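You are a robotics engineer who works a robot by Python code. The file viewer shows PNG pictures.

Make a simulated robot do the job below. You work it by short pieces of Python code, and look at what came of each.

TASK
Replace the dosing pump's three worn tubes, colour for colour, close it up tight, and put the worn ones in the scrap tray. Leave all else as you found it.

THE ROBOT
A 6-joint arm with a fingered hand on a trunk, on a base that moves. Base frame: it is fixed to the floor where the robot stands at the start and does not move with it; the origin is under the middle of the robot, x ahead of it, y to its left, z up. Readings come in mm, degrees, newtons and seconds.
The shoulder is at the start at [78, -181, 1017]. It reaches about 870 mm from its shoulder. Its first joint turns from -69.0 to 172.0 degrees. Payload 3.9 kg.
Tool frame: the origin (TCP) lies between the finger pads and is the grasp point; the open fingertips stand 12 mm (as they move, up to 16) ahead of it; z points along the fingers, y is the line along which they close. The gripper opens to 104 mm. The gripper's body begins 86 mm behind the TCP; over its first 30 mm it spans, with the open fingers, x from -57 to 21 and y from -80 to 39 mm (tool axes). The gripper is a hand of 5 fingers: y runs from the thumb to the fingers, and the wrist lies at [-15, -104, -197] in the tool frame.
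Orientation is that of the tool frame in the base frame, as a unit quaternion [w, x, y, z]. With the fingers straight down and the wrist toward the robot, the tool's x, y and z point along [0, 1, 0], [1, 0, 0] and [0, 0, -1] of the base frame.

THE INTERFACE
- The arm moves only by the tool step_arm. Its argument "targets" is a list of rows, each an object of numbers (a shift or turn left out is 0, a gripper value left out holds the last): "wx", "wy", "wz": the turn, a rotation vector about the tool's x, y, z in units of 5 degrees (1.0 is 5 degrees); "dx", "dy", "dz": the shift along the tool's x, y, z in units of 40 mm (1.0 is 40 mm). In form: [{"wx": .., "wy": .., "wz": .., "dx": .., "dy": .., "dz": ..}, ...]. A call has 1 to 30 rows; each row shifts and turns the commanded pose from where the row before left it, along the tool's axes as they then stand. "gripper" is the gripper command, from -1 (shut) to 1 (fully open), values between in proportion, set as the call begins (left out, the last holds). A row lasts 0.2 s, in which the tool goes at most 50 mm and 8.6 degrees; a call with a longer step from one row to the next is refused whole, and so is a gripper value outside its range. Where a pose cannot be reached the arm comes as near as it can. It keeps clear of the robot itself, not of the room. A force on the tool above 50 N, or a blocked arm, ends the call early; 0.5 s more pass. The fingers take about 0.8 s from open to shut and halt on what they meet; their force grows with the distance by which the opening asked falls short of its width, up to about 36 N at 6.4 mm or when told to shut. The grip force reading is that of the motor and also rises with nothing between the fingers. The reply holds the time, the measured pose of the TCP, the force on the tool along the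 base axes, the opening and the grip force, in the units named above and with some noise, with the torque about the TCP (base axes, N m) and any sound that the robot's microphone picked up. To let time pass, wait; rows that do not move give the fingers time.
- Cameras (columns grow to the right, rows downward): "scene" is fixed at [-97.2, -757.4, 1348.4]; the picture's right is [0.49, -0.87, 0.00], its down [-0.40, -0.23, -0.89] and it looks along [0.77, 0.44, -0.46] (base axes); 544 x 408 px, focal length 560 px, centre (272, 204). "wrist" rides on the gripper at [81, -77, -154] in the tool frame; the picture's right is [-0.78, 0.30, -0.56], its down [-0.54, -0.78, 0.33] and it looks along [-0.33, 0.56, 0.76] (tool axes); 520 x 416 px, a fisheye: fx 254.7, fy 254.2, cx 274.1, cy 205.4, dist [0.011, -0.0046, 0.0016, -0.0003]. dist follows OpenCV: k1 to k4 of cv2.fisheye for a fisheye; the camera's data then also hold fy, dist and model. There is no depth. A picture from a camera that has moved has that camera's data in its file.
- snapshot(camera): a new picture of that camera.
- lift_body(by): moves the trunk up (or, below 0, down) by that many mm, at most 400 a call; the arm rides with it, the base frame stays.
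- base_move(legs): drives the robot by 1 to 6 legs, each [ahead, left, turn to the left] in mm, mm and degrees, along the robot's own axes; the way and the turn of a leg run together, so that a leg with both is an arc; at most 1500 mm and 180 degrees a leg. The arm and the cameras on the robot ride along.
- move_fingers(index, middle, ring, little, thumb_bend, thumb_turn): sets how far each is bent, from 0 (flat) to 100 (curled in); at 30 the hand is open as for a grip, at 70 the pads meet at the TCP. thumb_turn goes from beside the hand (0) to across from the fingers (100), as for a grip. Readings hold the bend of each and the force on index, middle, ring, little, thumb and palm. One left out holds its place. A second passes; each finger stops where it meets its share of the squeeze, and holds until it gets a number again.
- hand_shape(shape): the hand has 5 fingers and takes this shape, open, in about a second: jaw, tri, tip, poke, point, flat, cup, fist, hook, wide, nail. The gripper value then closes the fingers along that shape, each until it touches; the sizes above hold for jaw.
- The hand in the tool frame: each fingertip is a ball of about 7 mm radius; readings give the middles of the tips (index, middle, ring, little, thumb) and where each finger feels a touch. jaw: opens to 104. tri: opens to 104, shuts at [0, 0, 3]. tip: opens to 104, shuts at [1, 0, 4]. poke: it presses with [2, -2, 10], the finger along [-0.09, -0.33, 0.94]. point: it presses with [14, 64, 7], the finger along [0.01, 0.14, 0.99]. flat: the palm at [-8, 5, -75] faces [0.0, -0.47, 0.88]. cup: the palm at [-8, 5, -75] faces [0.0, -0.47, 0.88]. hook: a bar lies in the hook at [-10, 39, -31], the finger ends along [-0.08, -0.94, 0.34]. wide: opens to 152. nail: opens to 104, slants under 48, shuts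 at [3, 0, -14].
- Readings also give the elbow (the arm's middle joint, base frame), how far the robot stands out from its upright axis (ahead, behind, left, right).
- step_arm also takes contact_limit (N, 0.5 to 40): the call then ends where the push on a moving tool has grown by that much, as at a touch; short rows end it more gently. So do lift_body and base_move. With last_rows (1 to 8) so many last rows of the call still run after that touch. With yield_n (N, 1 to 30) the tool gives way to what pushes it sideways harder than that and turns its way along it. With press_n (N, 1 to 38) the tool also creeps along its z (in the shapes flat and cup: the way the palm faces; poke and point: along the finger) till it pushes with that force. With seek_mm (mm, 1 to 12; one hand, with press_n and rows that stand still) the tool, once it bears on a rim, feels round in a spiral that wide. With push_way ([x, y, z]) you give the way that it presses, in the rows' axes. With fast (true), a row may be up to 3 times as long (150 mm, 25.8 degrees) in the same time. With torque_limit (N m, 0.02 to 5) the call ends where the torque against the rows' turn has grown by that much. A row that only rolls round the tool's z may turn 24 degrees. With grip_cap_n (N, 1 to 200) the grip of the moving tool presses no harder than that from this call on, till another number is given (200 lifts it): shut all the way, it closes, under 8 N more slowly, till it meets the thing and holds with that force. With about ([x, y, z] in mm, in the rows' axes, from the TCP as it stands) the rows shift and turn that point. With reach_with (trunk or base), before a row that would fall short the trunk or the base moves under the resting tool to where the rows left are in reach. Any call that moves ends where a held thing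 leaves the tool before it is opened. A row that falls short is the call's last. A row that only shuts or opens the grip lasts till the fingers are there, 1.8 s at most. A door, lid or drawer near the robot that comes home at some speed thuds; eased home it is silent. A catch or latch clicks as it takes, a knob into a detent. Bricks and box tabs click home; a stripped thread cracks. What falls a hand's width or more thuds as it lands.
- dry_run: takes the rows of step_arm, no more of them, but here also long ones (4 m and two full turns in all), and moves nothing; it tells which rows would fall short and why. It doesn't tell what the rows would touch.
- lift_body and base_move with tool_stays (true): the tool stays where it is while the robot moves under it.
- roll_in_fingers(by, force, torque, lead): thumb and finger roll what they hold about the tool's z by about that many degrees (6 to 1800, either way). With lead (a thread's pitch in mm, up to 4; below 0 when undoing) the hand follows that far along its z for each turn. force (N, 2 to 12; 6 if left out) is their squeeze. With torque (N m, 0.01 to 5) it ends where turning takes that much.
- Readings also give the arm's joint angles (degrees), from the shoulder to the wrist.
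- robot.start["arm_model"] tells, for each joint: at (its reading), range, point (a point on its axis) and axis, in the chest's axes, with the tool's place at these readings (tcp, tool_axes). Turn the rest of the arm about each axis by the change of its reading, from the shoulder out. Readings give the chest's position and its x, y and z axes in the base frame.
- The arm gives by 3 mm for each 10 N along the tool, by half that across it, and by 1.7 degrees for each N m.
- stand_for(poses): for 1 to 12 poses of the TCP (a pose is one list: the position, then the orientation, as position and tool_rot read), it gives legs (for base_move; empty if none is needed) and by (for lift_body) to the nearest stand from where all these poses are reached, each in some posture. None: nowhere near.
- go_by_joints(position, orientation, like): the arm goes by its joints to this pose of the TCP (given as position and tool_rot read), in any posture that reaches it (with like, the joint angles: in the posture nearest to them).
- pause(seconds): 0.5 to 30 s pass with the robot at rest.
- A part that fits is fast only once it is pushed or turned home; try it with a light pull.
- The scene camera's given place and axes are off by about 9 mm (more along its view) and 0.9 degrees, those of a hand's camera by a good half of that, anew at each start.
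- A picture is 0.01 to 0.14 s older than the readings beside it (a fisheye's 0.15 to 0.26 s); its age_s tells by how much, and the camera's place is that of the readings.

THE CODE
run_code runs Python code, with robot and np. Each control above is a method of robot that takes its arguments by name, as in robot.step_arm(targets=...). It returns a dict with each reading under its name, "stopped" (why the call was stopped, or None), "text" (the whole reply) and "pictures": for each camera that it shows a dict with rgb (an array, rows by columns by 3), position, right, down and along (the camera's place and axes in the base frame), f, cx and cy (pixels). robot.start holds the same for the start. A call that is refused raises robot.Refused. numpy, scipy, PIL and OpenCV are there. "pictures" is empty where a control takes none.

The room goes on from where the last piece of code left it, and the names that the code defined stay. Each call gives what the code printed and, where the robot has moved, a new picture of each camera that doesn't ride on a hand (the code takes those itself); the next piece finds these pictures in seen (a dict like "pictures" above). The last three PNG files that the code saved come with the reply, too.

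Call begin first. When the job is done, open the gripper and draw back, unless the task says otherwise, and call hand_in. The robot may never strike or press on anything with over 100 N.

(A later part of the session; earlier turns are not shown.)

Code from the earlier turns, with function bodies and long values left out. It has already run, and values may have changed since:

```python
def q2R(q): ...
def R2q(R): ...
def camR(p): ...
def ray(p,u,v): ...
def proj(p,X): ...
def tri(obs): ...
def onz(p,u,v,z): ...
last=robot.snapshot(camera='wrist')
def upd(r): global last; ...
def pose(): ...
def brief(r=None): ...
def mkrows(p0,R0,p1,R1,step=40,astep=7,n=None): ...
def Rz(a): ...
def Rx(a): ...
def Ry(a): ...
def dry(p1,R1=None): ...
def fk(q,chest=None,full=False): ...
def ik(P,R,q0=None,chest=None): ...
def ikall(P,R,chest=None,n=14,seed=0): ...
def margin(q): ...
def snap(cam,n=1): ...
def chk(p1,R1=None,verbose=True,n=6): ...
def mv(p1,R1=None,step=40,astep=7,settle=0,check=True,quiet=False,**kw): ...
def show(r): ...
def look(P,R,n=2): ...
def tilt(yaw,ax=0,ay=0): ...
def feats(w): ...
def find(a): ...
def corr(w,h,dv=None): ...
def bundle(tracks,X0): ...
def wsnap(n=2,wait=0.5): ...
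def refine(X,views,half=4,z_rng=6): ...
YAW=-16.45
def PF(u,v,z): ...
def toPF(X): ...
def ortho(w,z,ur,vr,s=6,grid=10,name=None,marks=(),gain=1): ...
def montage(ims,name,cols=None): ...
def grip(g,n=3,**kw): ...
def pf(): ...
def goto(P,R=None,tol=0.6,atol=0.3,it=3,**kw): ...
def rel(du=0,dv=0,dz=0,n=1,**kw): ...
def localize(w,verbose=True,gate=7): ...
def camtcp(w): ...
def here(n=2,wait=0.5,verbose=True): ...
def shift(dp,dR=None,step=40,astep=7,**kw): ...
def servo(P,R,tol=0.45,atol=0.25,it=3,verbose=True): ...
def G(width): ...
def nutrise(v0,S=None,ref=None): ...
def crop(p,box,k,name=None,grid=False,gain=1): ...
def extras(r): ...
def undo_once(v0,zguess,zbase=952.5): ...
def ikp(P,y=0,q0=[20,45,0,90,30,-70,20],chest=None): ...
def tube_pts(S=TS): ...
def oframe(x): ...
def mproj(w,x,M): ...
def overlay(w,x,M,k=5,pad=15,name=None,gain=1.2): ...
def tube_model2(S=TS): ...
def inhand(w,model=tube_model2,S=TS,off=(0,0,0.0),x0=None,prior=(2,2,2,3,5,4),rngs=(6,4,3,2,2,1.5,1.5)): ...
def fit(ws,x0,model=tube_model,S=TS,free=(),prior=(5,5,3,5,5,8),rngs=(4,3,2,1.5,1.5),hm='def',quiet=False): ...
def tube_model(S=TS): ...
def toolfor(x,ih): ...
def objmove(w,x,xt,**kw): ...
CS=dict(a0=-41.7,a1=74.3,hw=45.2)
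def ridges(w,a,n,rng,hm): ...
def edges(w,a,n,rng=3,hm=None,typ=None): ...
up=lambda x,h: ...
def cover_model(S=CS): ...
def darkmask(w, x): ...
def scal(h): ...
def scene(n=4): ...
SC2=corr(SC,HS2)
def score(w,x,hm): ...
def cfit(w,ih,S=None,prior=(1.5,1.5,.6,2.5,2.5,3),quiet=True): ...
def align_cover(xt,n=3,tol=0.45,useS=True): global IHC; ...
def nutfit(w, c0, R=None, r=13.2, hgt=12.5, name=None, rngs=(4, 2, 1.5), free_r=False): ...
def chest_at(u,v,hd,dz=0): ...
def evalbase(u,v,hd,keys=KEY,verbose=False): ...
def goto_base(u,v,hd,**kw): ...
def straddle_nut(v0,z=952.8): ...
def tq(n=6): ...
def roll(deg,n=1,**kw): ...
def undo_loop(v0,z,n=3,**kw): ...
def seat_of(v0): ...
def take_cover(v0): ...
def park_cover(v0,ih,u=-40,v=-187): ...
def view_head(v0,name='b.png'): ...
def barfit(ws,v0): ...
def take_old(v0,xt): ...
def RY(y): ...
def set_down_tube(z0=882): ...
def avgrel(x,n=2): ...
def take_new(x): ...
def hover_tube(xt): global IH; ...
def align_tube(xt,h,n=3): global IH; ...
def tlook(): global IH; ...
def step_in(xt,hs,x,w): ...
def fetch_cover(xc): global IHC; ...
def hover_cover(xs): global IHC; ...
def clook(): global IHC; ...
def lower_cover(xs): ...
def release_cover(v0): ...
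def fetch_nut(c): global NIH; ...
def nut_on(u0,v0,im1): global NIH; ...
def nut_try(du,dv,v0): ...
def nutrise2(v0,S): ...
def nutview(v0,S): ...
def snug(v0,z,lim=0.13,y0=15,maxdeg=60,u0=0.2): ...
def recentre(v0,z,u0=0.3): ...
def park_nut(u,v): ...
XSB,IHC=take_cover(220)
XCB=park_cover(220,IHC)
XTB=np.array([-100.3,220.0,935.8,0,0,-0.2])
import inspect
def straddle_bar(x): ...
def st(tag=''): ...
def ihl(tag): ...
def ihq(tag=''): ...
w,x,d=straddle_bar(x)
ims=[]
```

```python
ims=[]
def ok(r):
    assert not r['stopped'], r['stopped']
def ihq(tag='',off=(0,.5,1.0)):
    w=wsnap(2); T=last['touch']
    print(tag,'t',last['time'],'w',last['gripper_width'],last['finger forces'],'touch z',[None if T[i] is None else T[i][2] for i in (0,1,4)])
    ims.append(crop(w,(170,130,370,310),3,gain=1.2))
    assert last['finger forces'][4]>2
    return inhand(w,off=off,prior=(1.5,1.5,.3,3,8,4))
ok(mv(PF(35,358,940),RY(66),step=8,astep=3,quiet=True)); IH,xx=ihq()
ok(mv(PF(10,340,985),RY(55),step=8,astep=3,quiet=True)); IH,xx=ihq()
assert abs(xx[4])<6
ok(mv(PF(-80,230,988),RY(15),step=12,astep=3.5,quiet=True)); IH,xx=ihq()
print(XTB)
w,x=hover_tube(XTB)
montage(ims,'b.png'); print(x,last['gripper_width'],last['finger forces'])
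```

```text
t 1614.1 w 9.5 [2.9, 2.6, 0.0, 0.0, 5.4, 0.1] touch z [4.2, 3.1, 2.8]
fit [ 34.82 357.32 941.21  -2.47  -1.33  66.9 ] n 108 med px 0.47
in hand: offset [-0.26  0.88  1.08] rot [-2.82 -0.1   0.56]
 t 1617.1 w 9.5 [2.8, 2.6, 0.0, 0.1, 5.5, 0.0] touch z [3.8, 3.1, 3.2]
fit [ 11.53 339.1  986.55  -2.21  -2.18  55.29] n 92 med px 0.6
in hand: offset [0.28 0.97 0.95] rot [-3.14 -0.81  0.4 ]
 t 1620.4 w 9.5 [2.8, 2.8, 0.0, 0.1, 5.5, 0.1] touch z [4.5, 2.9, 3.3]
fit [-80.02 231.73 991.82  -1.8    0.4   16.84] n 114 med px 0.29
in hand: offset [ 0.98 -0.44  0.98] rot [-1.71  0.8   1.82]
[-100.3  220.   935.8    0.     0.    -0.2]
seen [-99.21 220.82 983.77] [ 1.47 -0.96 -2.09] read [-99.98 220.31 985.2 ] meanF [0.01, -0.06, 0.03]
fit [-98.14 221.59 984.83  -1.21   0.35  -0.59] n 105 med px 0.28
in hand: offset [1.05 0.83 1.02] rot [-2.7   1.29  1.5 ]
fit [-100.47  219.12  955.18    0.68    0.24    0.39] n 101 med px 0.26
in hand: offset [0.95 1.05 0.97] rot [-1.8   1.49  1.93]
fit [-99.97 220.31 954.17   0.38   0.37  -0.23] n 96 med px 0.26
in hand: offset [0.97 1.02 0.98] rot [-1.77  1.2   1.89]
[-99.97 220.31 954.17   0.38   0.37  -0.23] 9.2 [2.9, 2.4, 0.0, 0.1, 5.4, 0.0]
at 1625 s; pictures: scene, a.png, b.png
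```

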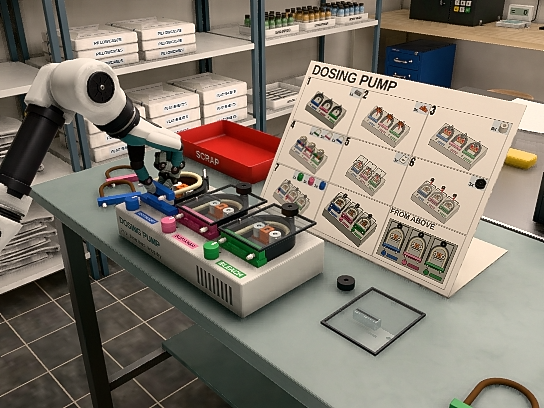

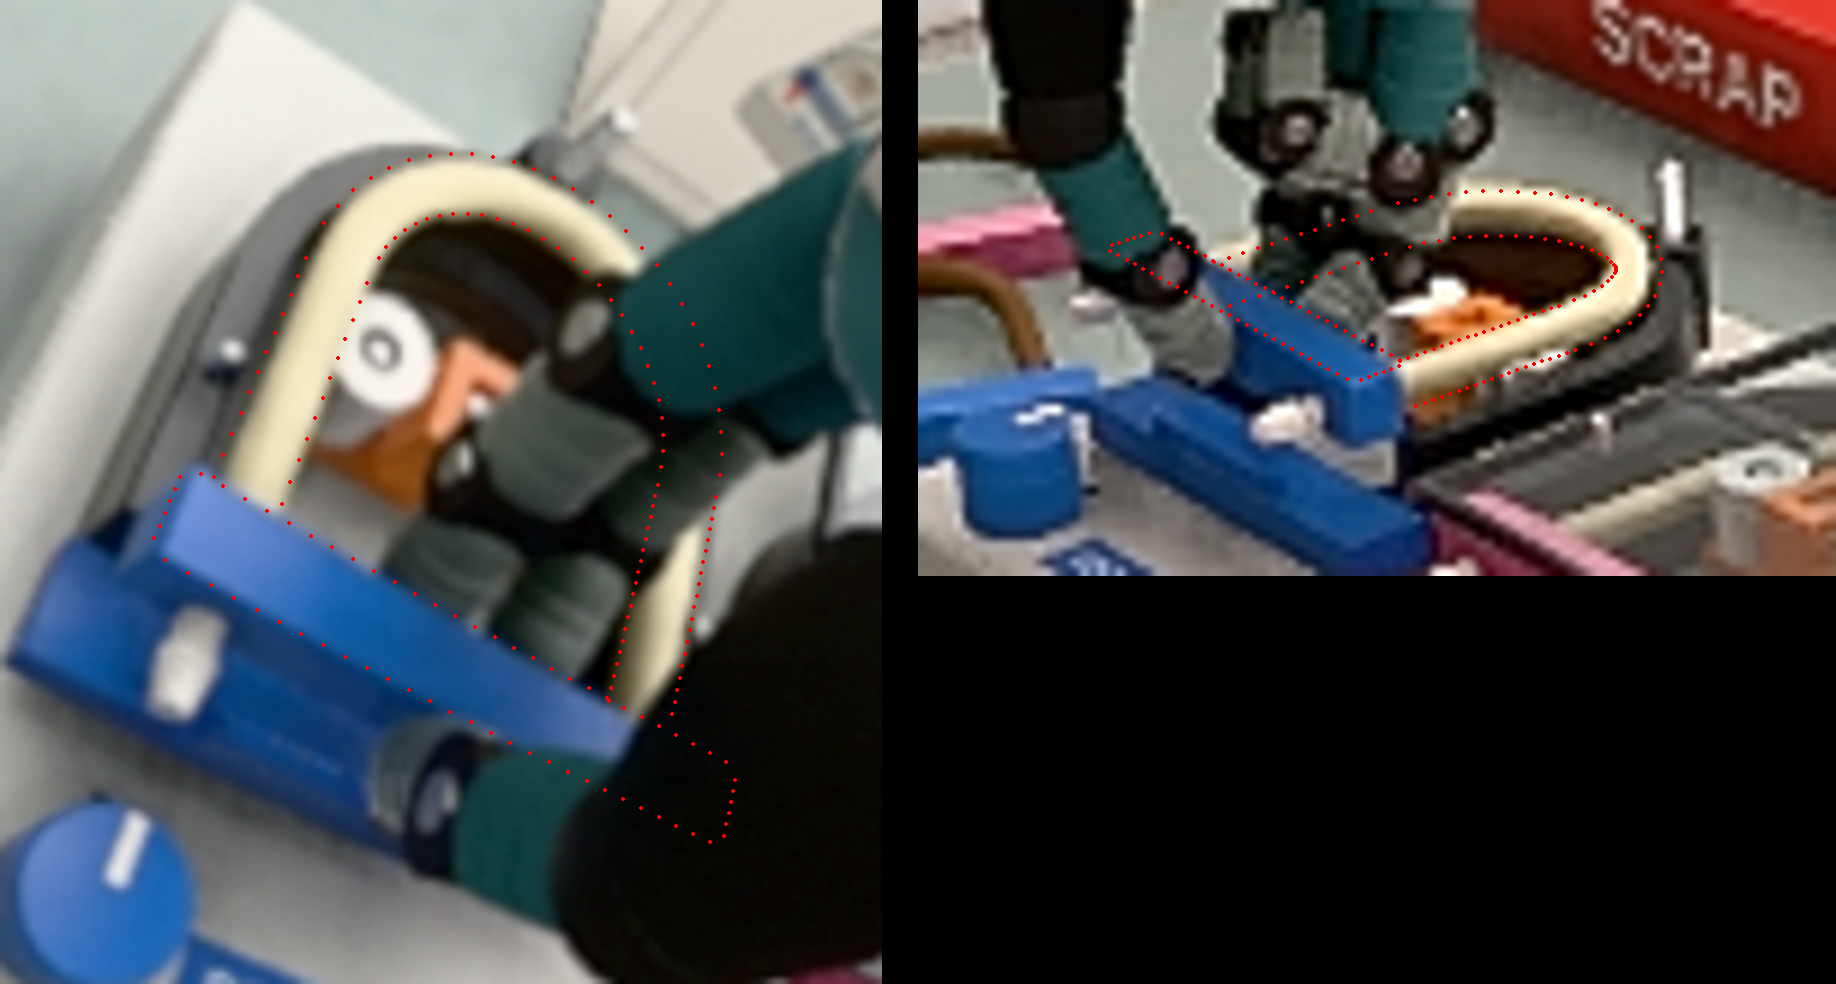

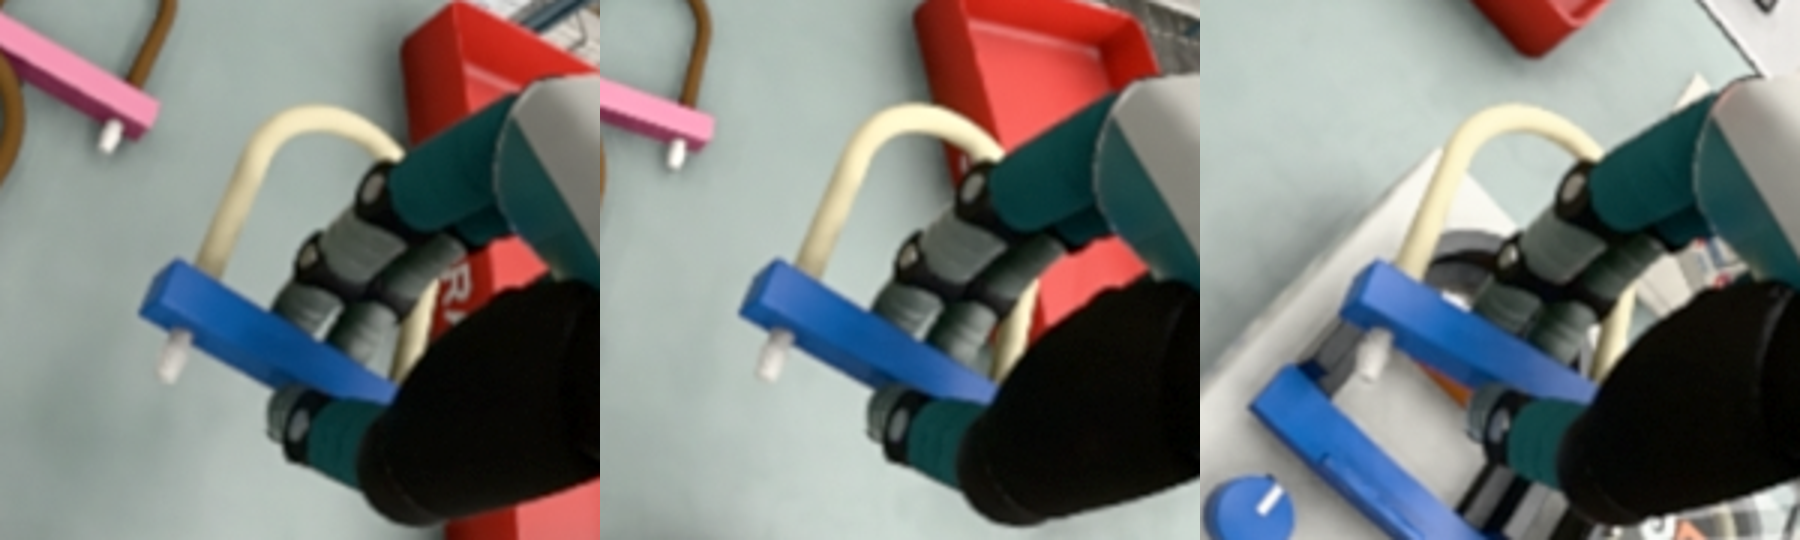

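```python
w,x=step_in(XTB,[15.5,13,10.5,8],x,w)
S=scene(); montage([overlay(w,x,tube_model(),k=6,pad=25),overlay(S,x,tube_model(),k=9,pad=20)],'a.png'); brief()
```

```text
tube [-99.97 220.23 951.24   0.27   0.31  -0.05] tcp [-100.98  219.32  950.17] F [-0.09, -0.41, -0.27]
tube [-99.89 220.25 949.17  -0.77   0.52  -1.49] tcp [-100.93  219.22  948.01] F [-0.07, 0.1, -0.21]
tube [-100.87  219.69  946.82    0.06    0.79    0.51] tcp [-101.73  218.85  945.6 ] F [0.2, -0.31, -0.14]
tube [-100.87  219.52  944.03   -0.19    0.11    0.3 ] tcp [-101.58  218.86  942.76] F [0.22, -0.26, -0.4]
t 1631.2 pos [558.2, -155.4, 942.0] F [-0.5, -0.4, -0.5] T [0.02, 0.01, 0.01] w 9.9 ff [2.8, 2.5, 0.0, 0.0, 5.2, 0.0] stop None
at 1631 s; pictures: scene, a.png
```

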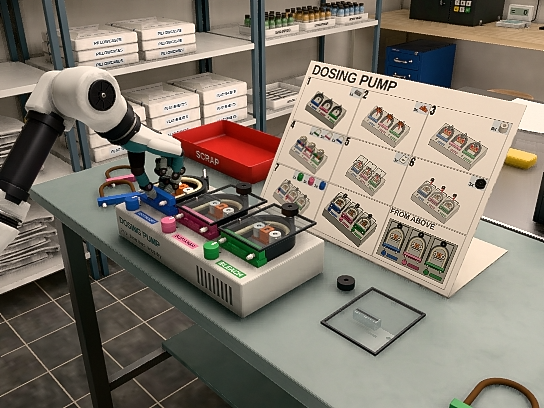

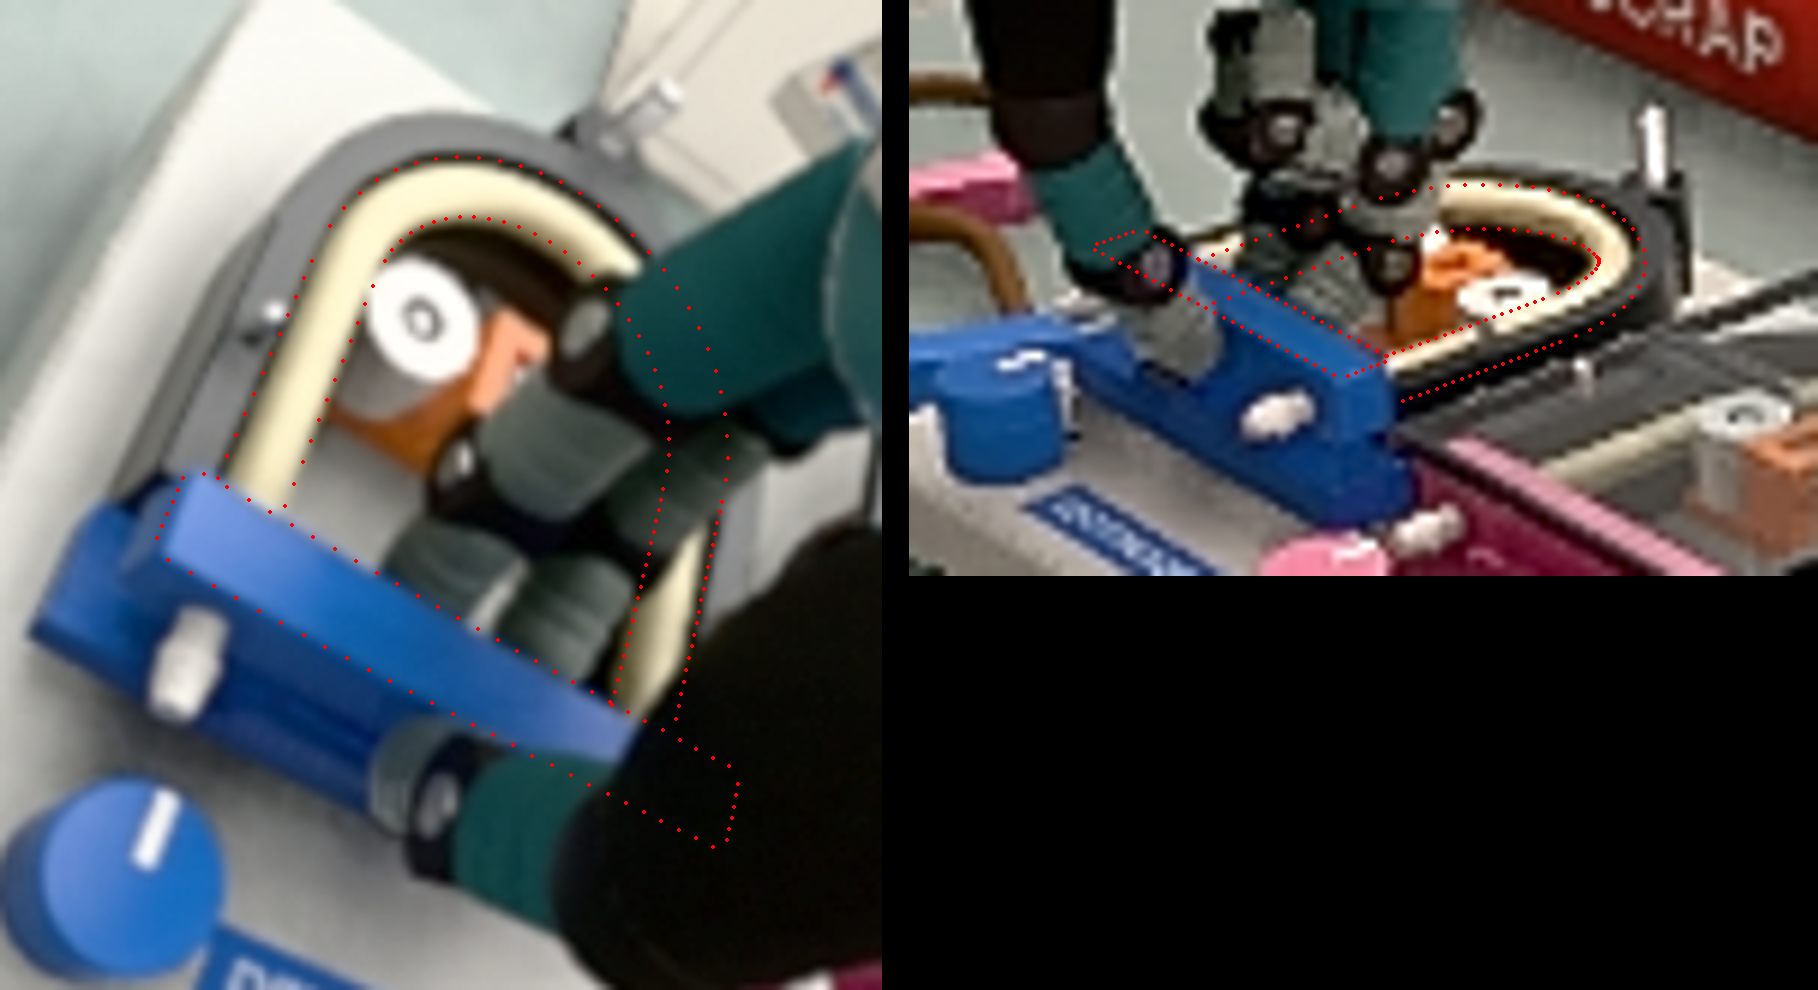

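```python
rel(0.5,0.4,0)
r=shift(np.array([0,0,-11.]),step=1,contact_limit=2.5); brief()
w,x=tlook()
S=scene(); montage([overlay(w,x,tube_model(),k=6,pad=25),overlay(S,x,tube_model(),k=9,pad=20)],'a.png'); print(last['touch'])
```

```text
>> ["stopped in row 8: the force on the tool changed by as much as was asked; the commanded pose now lies on the row's line, as far along as the tool got"]
t 1633.6 pos [558.2, -156.6, 938.1] F [-0.4, 0.1, 0.1] T [0.02, 0.01, -0.01] w 9.8 ff [3.0, 2.1, 0.1, 0.0, 5.7, 0.1] stop stopped in row 8: the force on the tool changed by as much as was asked; the commanded pose now lies on the row's line, as far along as the tool got
tube [-99.6  218.72 939.33   0.51  -1.2    0.33] tcp [-100.32  218.95  937.99] F [-0.13, 0.39, -0.1]
[[8.1, 6.3, 4.3], [-9.4, 6.9, 3.4], None, None, [-0.4, -6.1, 3.4]]
at 1634 s; pictures: scene, a.png
```

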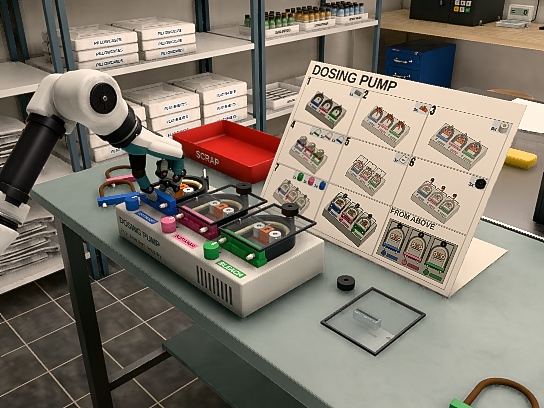

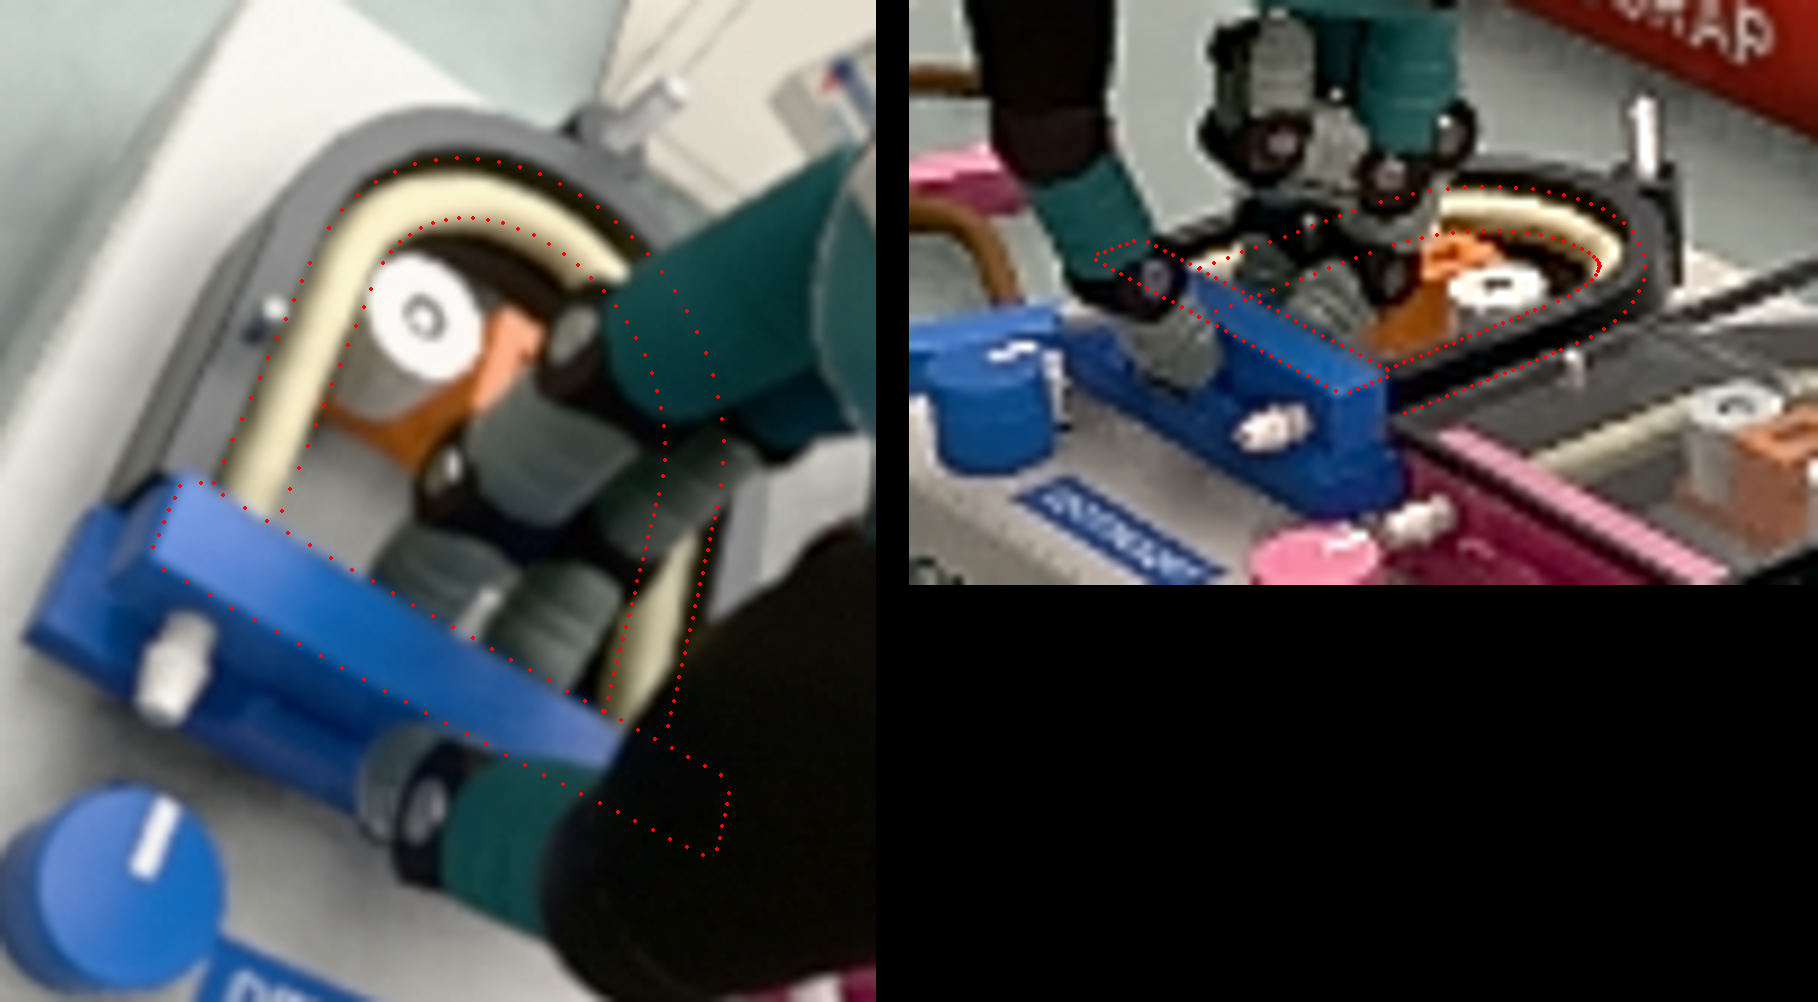

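```python
rel(-0.6,0.7,0)
w,x=tlook()
grip(G(18),3); brief()
w=here(2); im=crop(w,(190,130,380,320),4,gain=1.2)
shift(np.array([0,0,25.]),step=4)
A1,A2=view_head(220)
S=scene(4); u,v=proj(SC2,PF(-60,165,935)).astype(int)
montage([im,crop(S,(u-60,v-45,u+60,v+45),8,gain=1.3)],'a.png')
```

```text
tube [-99.63 218.74 939.35   0.86  -1.25   0.23] tcp [-100.3   218.96  937.99] F [-1.2, 0.45, 0.14]
t 1636.5 pos [558.2, -156.1, 937.0] F [0.5, -0.8, 0.1] T [-0.02, 0.01, -0.02] w 17.8 ff [0.0, 0.0, 0.0, 0.0, 0.1, 0.1] stop None
seen [-100.65  219.47  937.38] [ 1.91 -1.   -1.08] read [-101.2  218.8  937. ] meanF [-0.16, -0.38, 0.02]
seen [-31.18 151.27 989.8 ] [-0.03 -0.03 -0.23] read [-32.19 150.34 989.1 ] meanF [-0.28, 0.04, 0.04]
seen [ 20.7  178.78 985.4 ] [-0.03 -0.   -0.25] read [ 20.44 179.02 984.2 ] meanF [-0.02, -0.16, 0.24]
at 1642 s; pictures: scene, b.png, a.png
```

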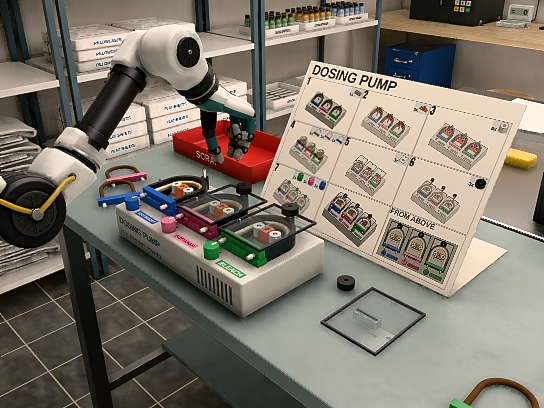

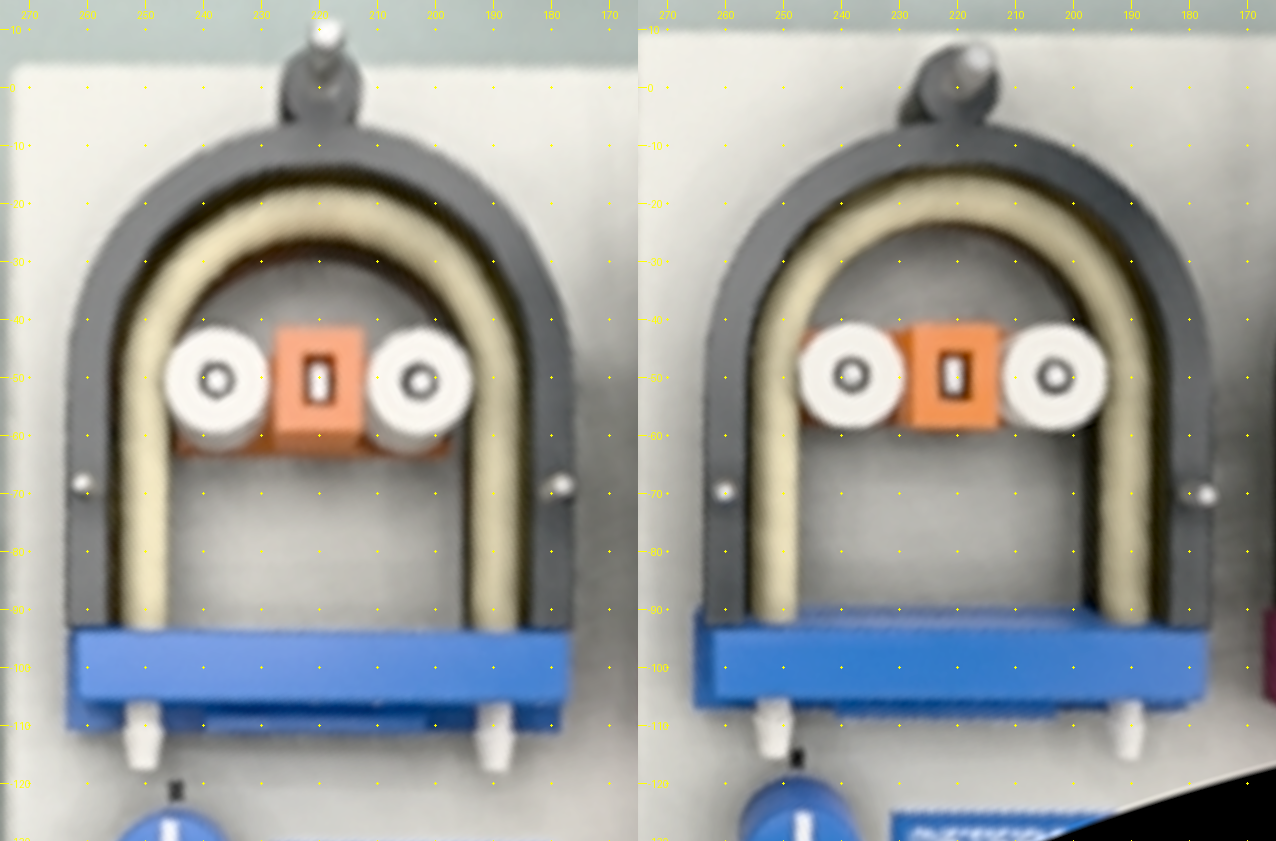

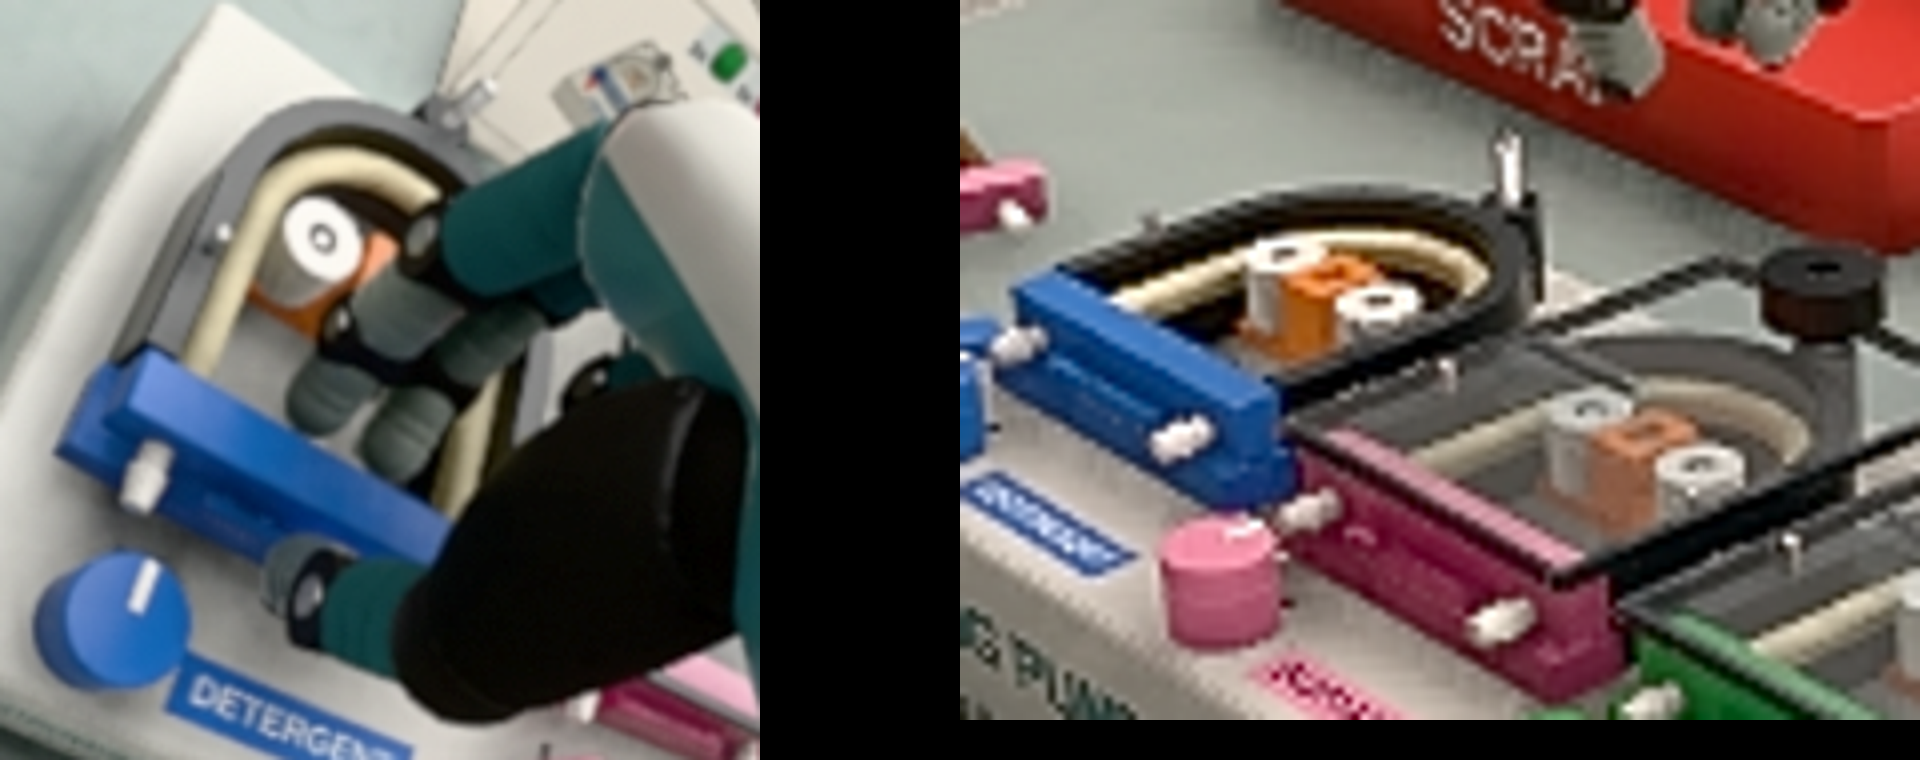

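```python
print(barfit([A1,A2],220))
print(CS)
src=inspect.getsource(fetch_cover).replace('grip_cap_n=12','grip_cap_n=9').replace('def fetch_cover','def fetch_cover9')
exec(src)
w,x=fetch_cover9(XCB)
ims=[overlay(w,x,cover_model(),k=4)]
for i in range(2):
    shift(np.array([0,0,-15.]),step=6); shift(np.array([0,0,15.]),step=6)
    w=wsnap(3); IHC,x,h=cfit(w,IHC); print('held',x,h,last['gripper_width'],last['finger forces'],last['touch'])
ims.append(overlay(w,x,cover_model(),k=4)); montage(ims,'a.png')
```

```text
fit [-100.22  219.47  933.21    0.14    0.51    0.3 ] n 278 med px 0.52
[-100.22  219.47  933.21    0.14    0.51    0.3 ]
{'a0': -41.7, 'a1': 73.7, 'hw': 45.2, 'sh': 14.3, 'sa': 0.4896422744146635}
rel [ -0.56  -1.16 -34.03] 0.31288715952930846 [0.05, 0.2, 0.2]
  >> ["stopped in row 16: the force on the tool changed by as much as was asked; the commanded pose now lies on the row's line, as far along as the tool got"]
t 1651.7 pos [502.9, -562.3, 867.1] F [-0.8, -0.8, 0.6] T [0.0, 0.0, 0.0] w 21.8 ff [0.1, 0.0, 0.0, 0.0, 0.8, 0.0] stop stopped in row 16: the force on the tool changed by as much as was asked; the commanded pose now lies on the row's line, as far along as the tool got
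rel [ -1.24  -0.15 -13.68] 0.09382808040343964 [-0.01, -0.05, 0.88]
rel [  0.15   0.06 -14.89] 0.08804680259466201 [0.23, 0.29, 0.25]
t 1656.0 pos [501.9, -562.6, 866.6] F [0.4, -0.7, -0.6] T [-0.01, -0.04, -0.02] w 9.7 ff [4.5, 3.9, 0.0, 0.1, 8.4, 0.0] stop None
[[9.5, 10.9, 4.1], [-9.9, 10.8, 4.2], [-25.4, -6.5, -63.8], [-36.8, -5.5, -68.8], [-0.3, -13.6, 2.7]] [0.21, 0.25, 0.31]
held [ -41.35 -184.48  883.7     0.22    3.1     1.3 ] [ -1.61   0.33 -14.58   0.06   3.11   1.01]
held [ -41.97 -185.03  886.26    0.18    2.98    0.31] [ -1.68   0.2  -14.71   0.12   3.03  -0.05] 9.4 [4.5, 4.1, 0.0, 0.0, 8.5, 0.1] [[9.0, 5.6, 3.9], [-8.5, 5.8, 3.3], None, None, [0.0, -7.3, 2.3]]
held [ -41.16 -184.33  884.89    0.29    2.82    0.17] [ -1.66   0.18 -14.83   0.2    3.03  -0.07] 9.4 [4.5, 4.0, 0.0, 0.0, 8.5, 0.0] [[9.2, 5.6, 3.9], [-9.8, 6.5, 4.2], None, None, [0.1, -8.0, 3.5]]
at 1664 s; pictures: scene, a.png
```

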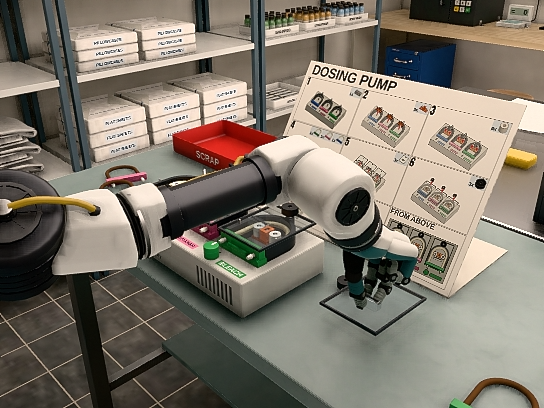

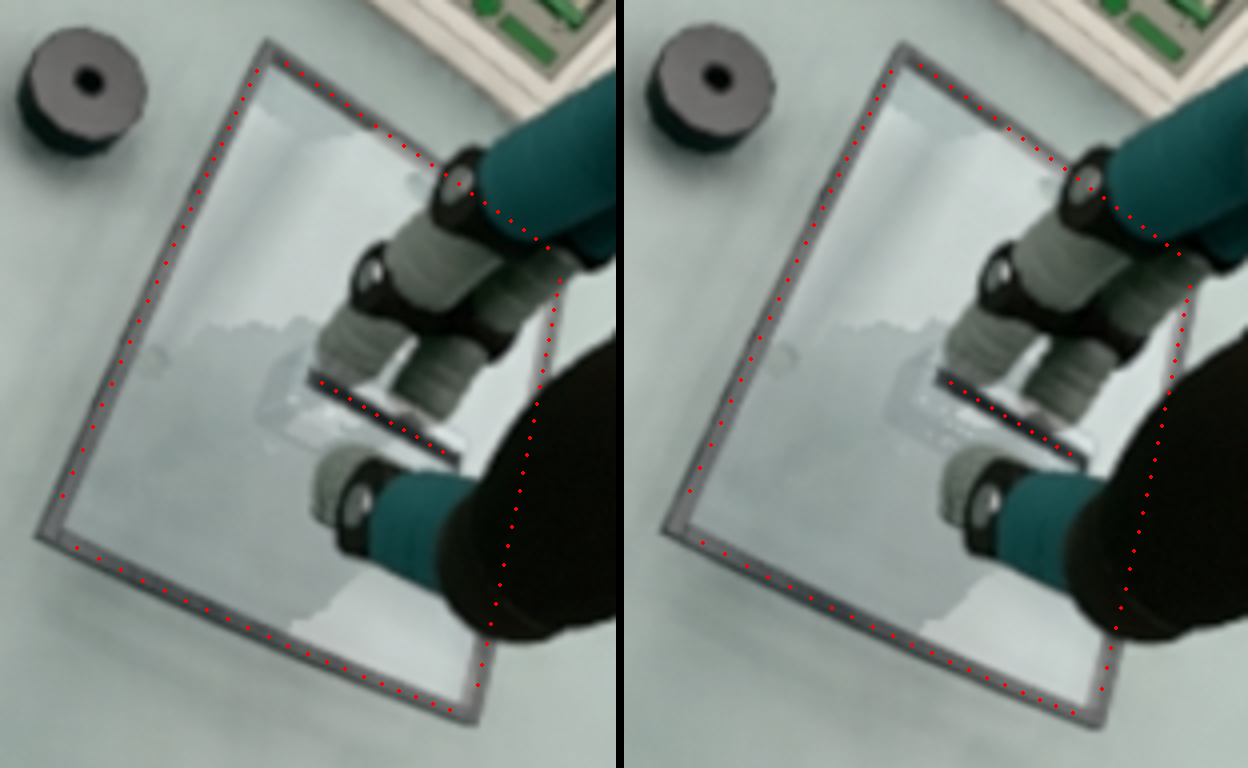

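```python
xs=np.array([-65.2,220.3,939.7,0.1,0,-0.4])
Rl=toolfor([0,0,0,0,0,0],IHC)[1]
def cq():
    global IHC
    w=wsnap(2); IHC,x,h=cfit(w,IHC); print('held',x,h,last['gripper_width'],last['finger forces']); assert last['finger forces'][4]>3 and abs(h[4])<9
ok(mv(PF(-35,-187,965),Rl,step=10,quiet=True)); cq()
ok(mv(PF(-30,-120,992),step=10,quiet=True)); cq()
ok(mv(PF(-45,xs[1],995),step=14,quiet=True)); cq()
ok(mv(*toolfor(up(xs,38),IHC),step=8,quiet=True))
w,x=align_cover(up(xs,22),n=2)
objmove(w,x,up(xs,19)); w,x=align_cover(up(xs,19),n=2)
S=scene(); montage([overlay(w,x,cover_model(),k=5),overlay(S,x,cover_model(),k=8)],'a.png')
```

```text
held [ -34.82 -188.67  951.14   -0.49   -1.85    0.35] [ -1.85   0.3  -14.87  -0.26   0.76   0.27] 8.3 [4.5, 4.1, 0.0, 0.0, 8.5, 0.0]
held [ -32.52 -120.57  976.74   -0.96   -0.86    0.76] [ -1.59  -0.1  -15.18  -0.77   1.8    0.78] 8.1 [4.9, 3.9, 0.0, 0.0, 8.9, 0.0]
held [-43.92 219.8  977.89  -0.6   -1.12   1.26] [ -1.77   0.01 -15.    -0.35   1.55   1.19] 8.2 [5.3, 3.4, 0.1, 0.1, 8.8, 0.1]
cover [-64.44 220.88 979.49  -0.37  -0.05  -0.64] inhand [ -2.32   0.37 -14.4   -0.2    1.7    0.97] F [-0.39, -0.02, -0.83] [5.2, 3.4, 0.0, 0.1, 8.8, 0.0]
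cover [-65.63 221.31 963.37   0.8   -0.04  -0.11] inhand [ -2.41   0.1  -14.28   0.18   1.62   1.47] F [-0.54, -0.29, -0.92] [5.3, 3.4, 0.0, 0.0, 8.8, 0.0]
cover [-65.6  220.1  959.06  -1.3    1.8   -4.  ] inhand [ -2.48   0.33 -14.3   -1.31   3.38  -2.39] F [0.05, 0.06, -0.92] [5.0, 3.4, 0.0, 0.0, 8.6, 0.1]
cover [-64.57 220.99 957.62   0.58  -0.02   0.83] inhand [ -2.36   0.44 -14.43  -0.88   3.46  -0.87] F [-0.45, -0.25, -0.77] [5.2, 3.8, 0.0, 0.0, 9.0, 0.0]
at 1681 s; pictures: scene, a.png
```

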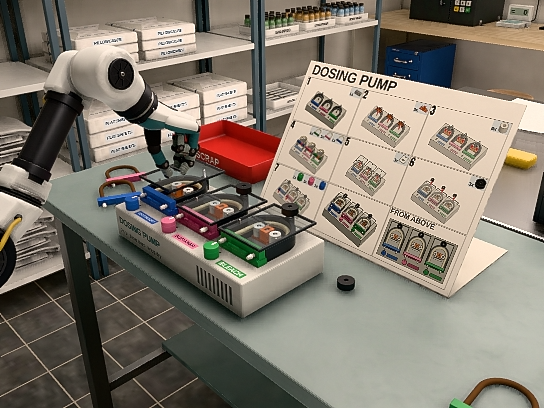

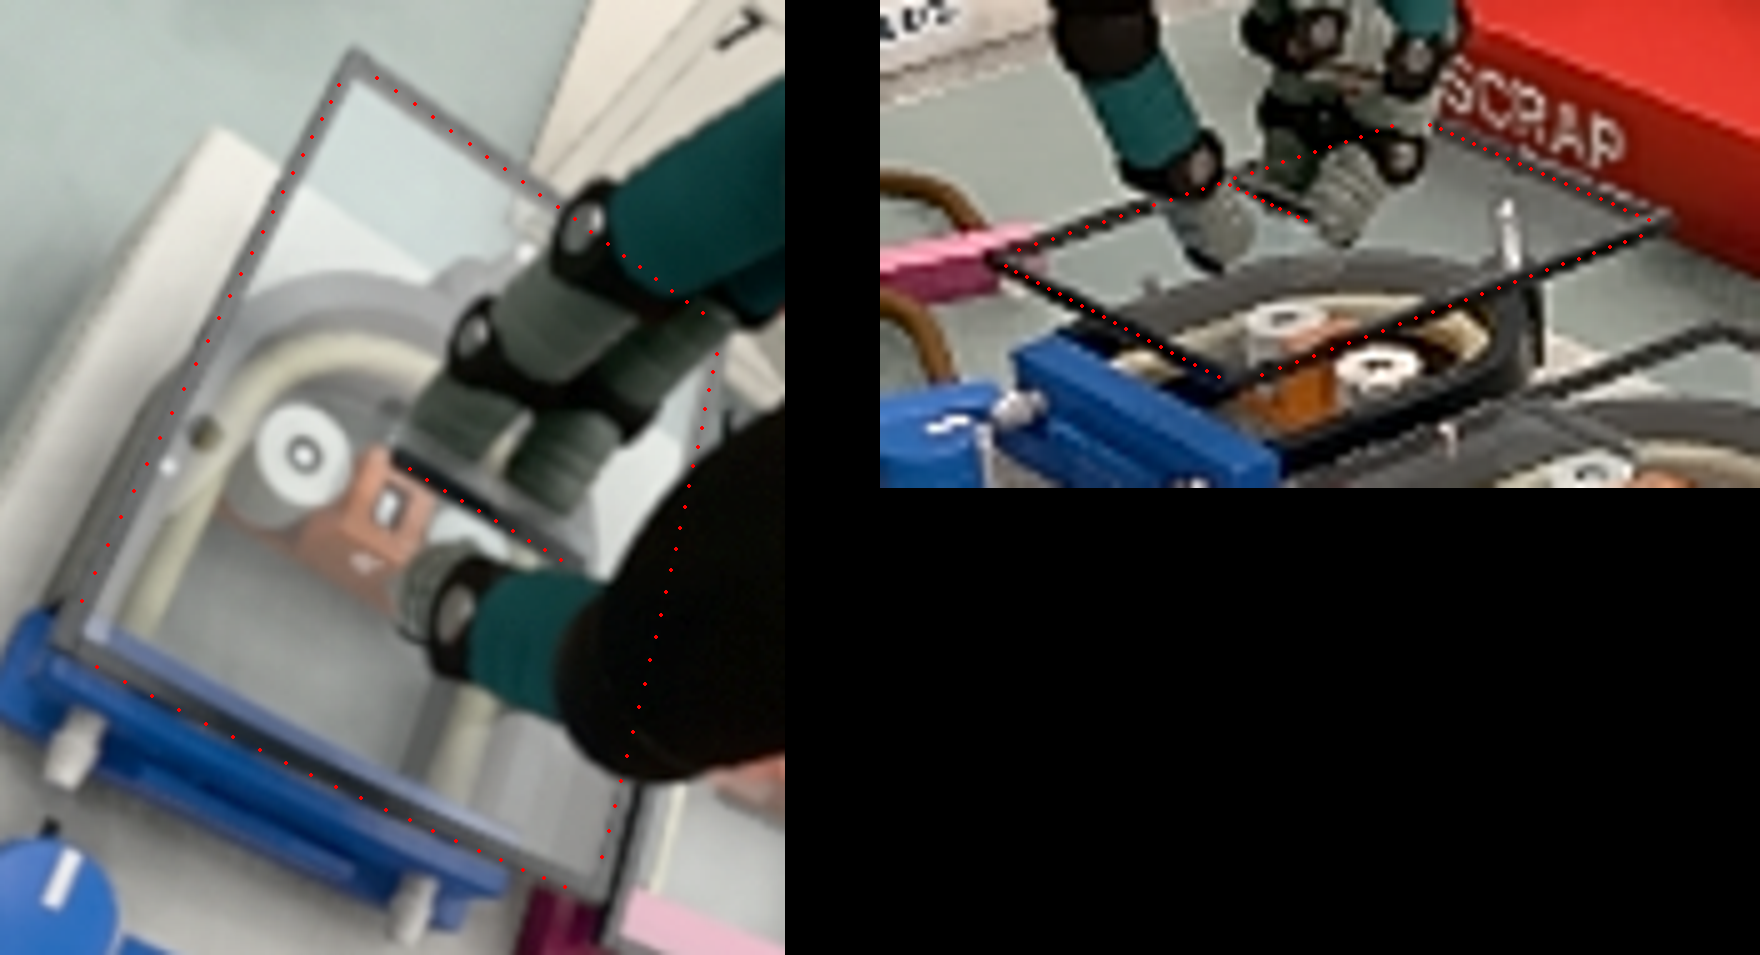

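```python
upd(robot.pause(seconds=1))
ims=[]
for i in range(2):
    w=here(3); S=scene(3)
    a,x1,h1=cfit(w,IHC); print('wrist only',x1,h1)
    b,x2,h2=cfit(w,a,S); print('both',x2,h2)
montage([overlay(w,x1,cover_model(),k=5),overlay(S,x1,cover_model(),k=8)],'a.png')
print(last['joint angles'],last['touch'])
```

```text
seen [-63.13 219.94 972.14] [ 1.5  -3.49  1.69] read [-64.44 219.64 972.9 ] meanF [-0.14, -0.01, -0.72]
wrist only [-64.07 220.16 957.8   -0.04   0.36   3.03] [ -1.82  -0.11 -14.26  -1.44   3.89   1.34]
both [-64.31 220.12 957.68   0.6    0.31   3.19] [ -2.06  -0.15 -14.36  -0.8    3.83   1.48]
seen [-63.11 219.98 972.16] [ 1.5  -3.48  1.67] read [-64.44 219.64 972.9 ] meanF [0.2, -0.1, -1.07]
wrist only [-64.22 220.1  957.87  -0.04   0.27   3.16] [ -1.97  -0.21 -14.19  -1.43   3.78   1.49]
both [-64.33 220.19 957.67   0.59   0.32   3.11] [ -2.1   -0.11 -14.39  -0.81   3.83   1.41]
[24.1, 6.0, 0.0, 113.4, -0.1, -95.7, 10.8] [[9.2, 5.8, 3.7], [-9.2, 6.3, 4.1], None, None, [-0.4, -8.5, 3.8]]
at 1683 s; pictures: scene, a.png
```

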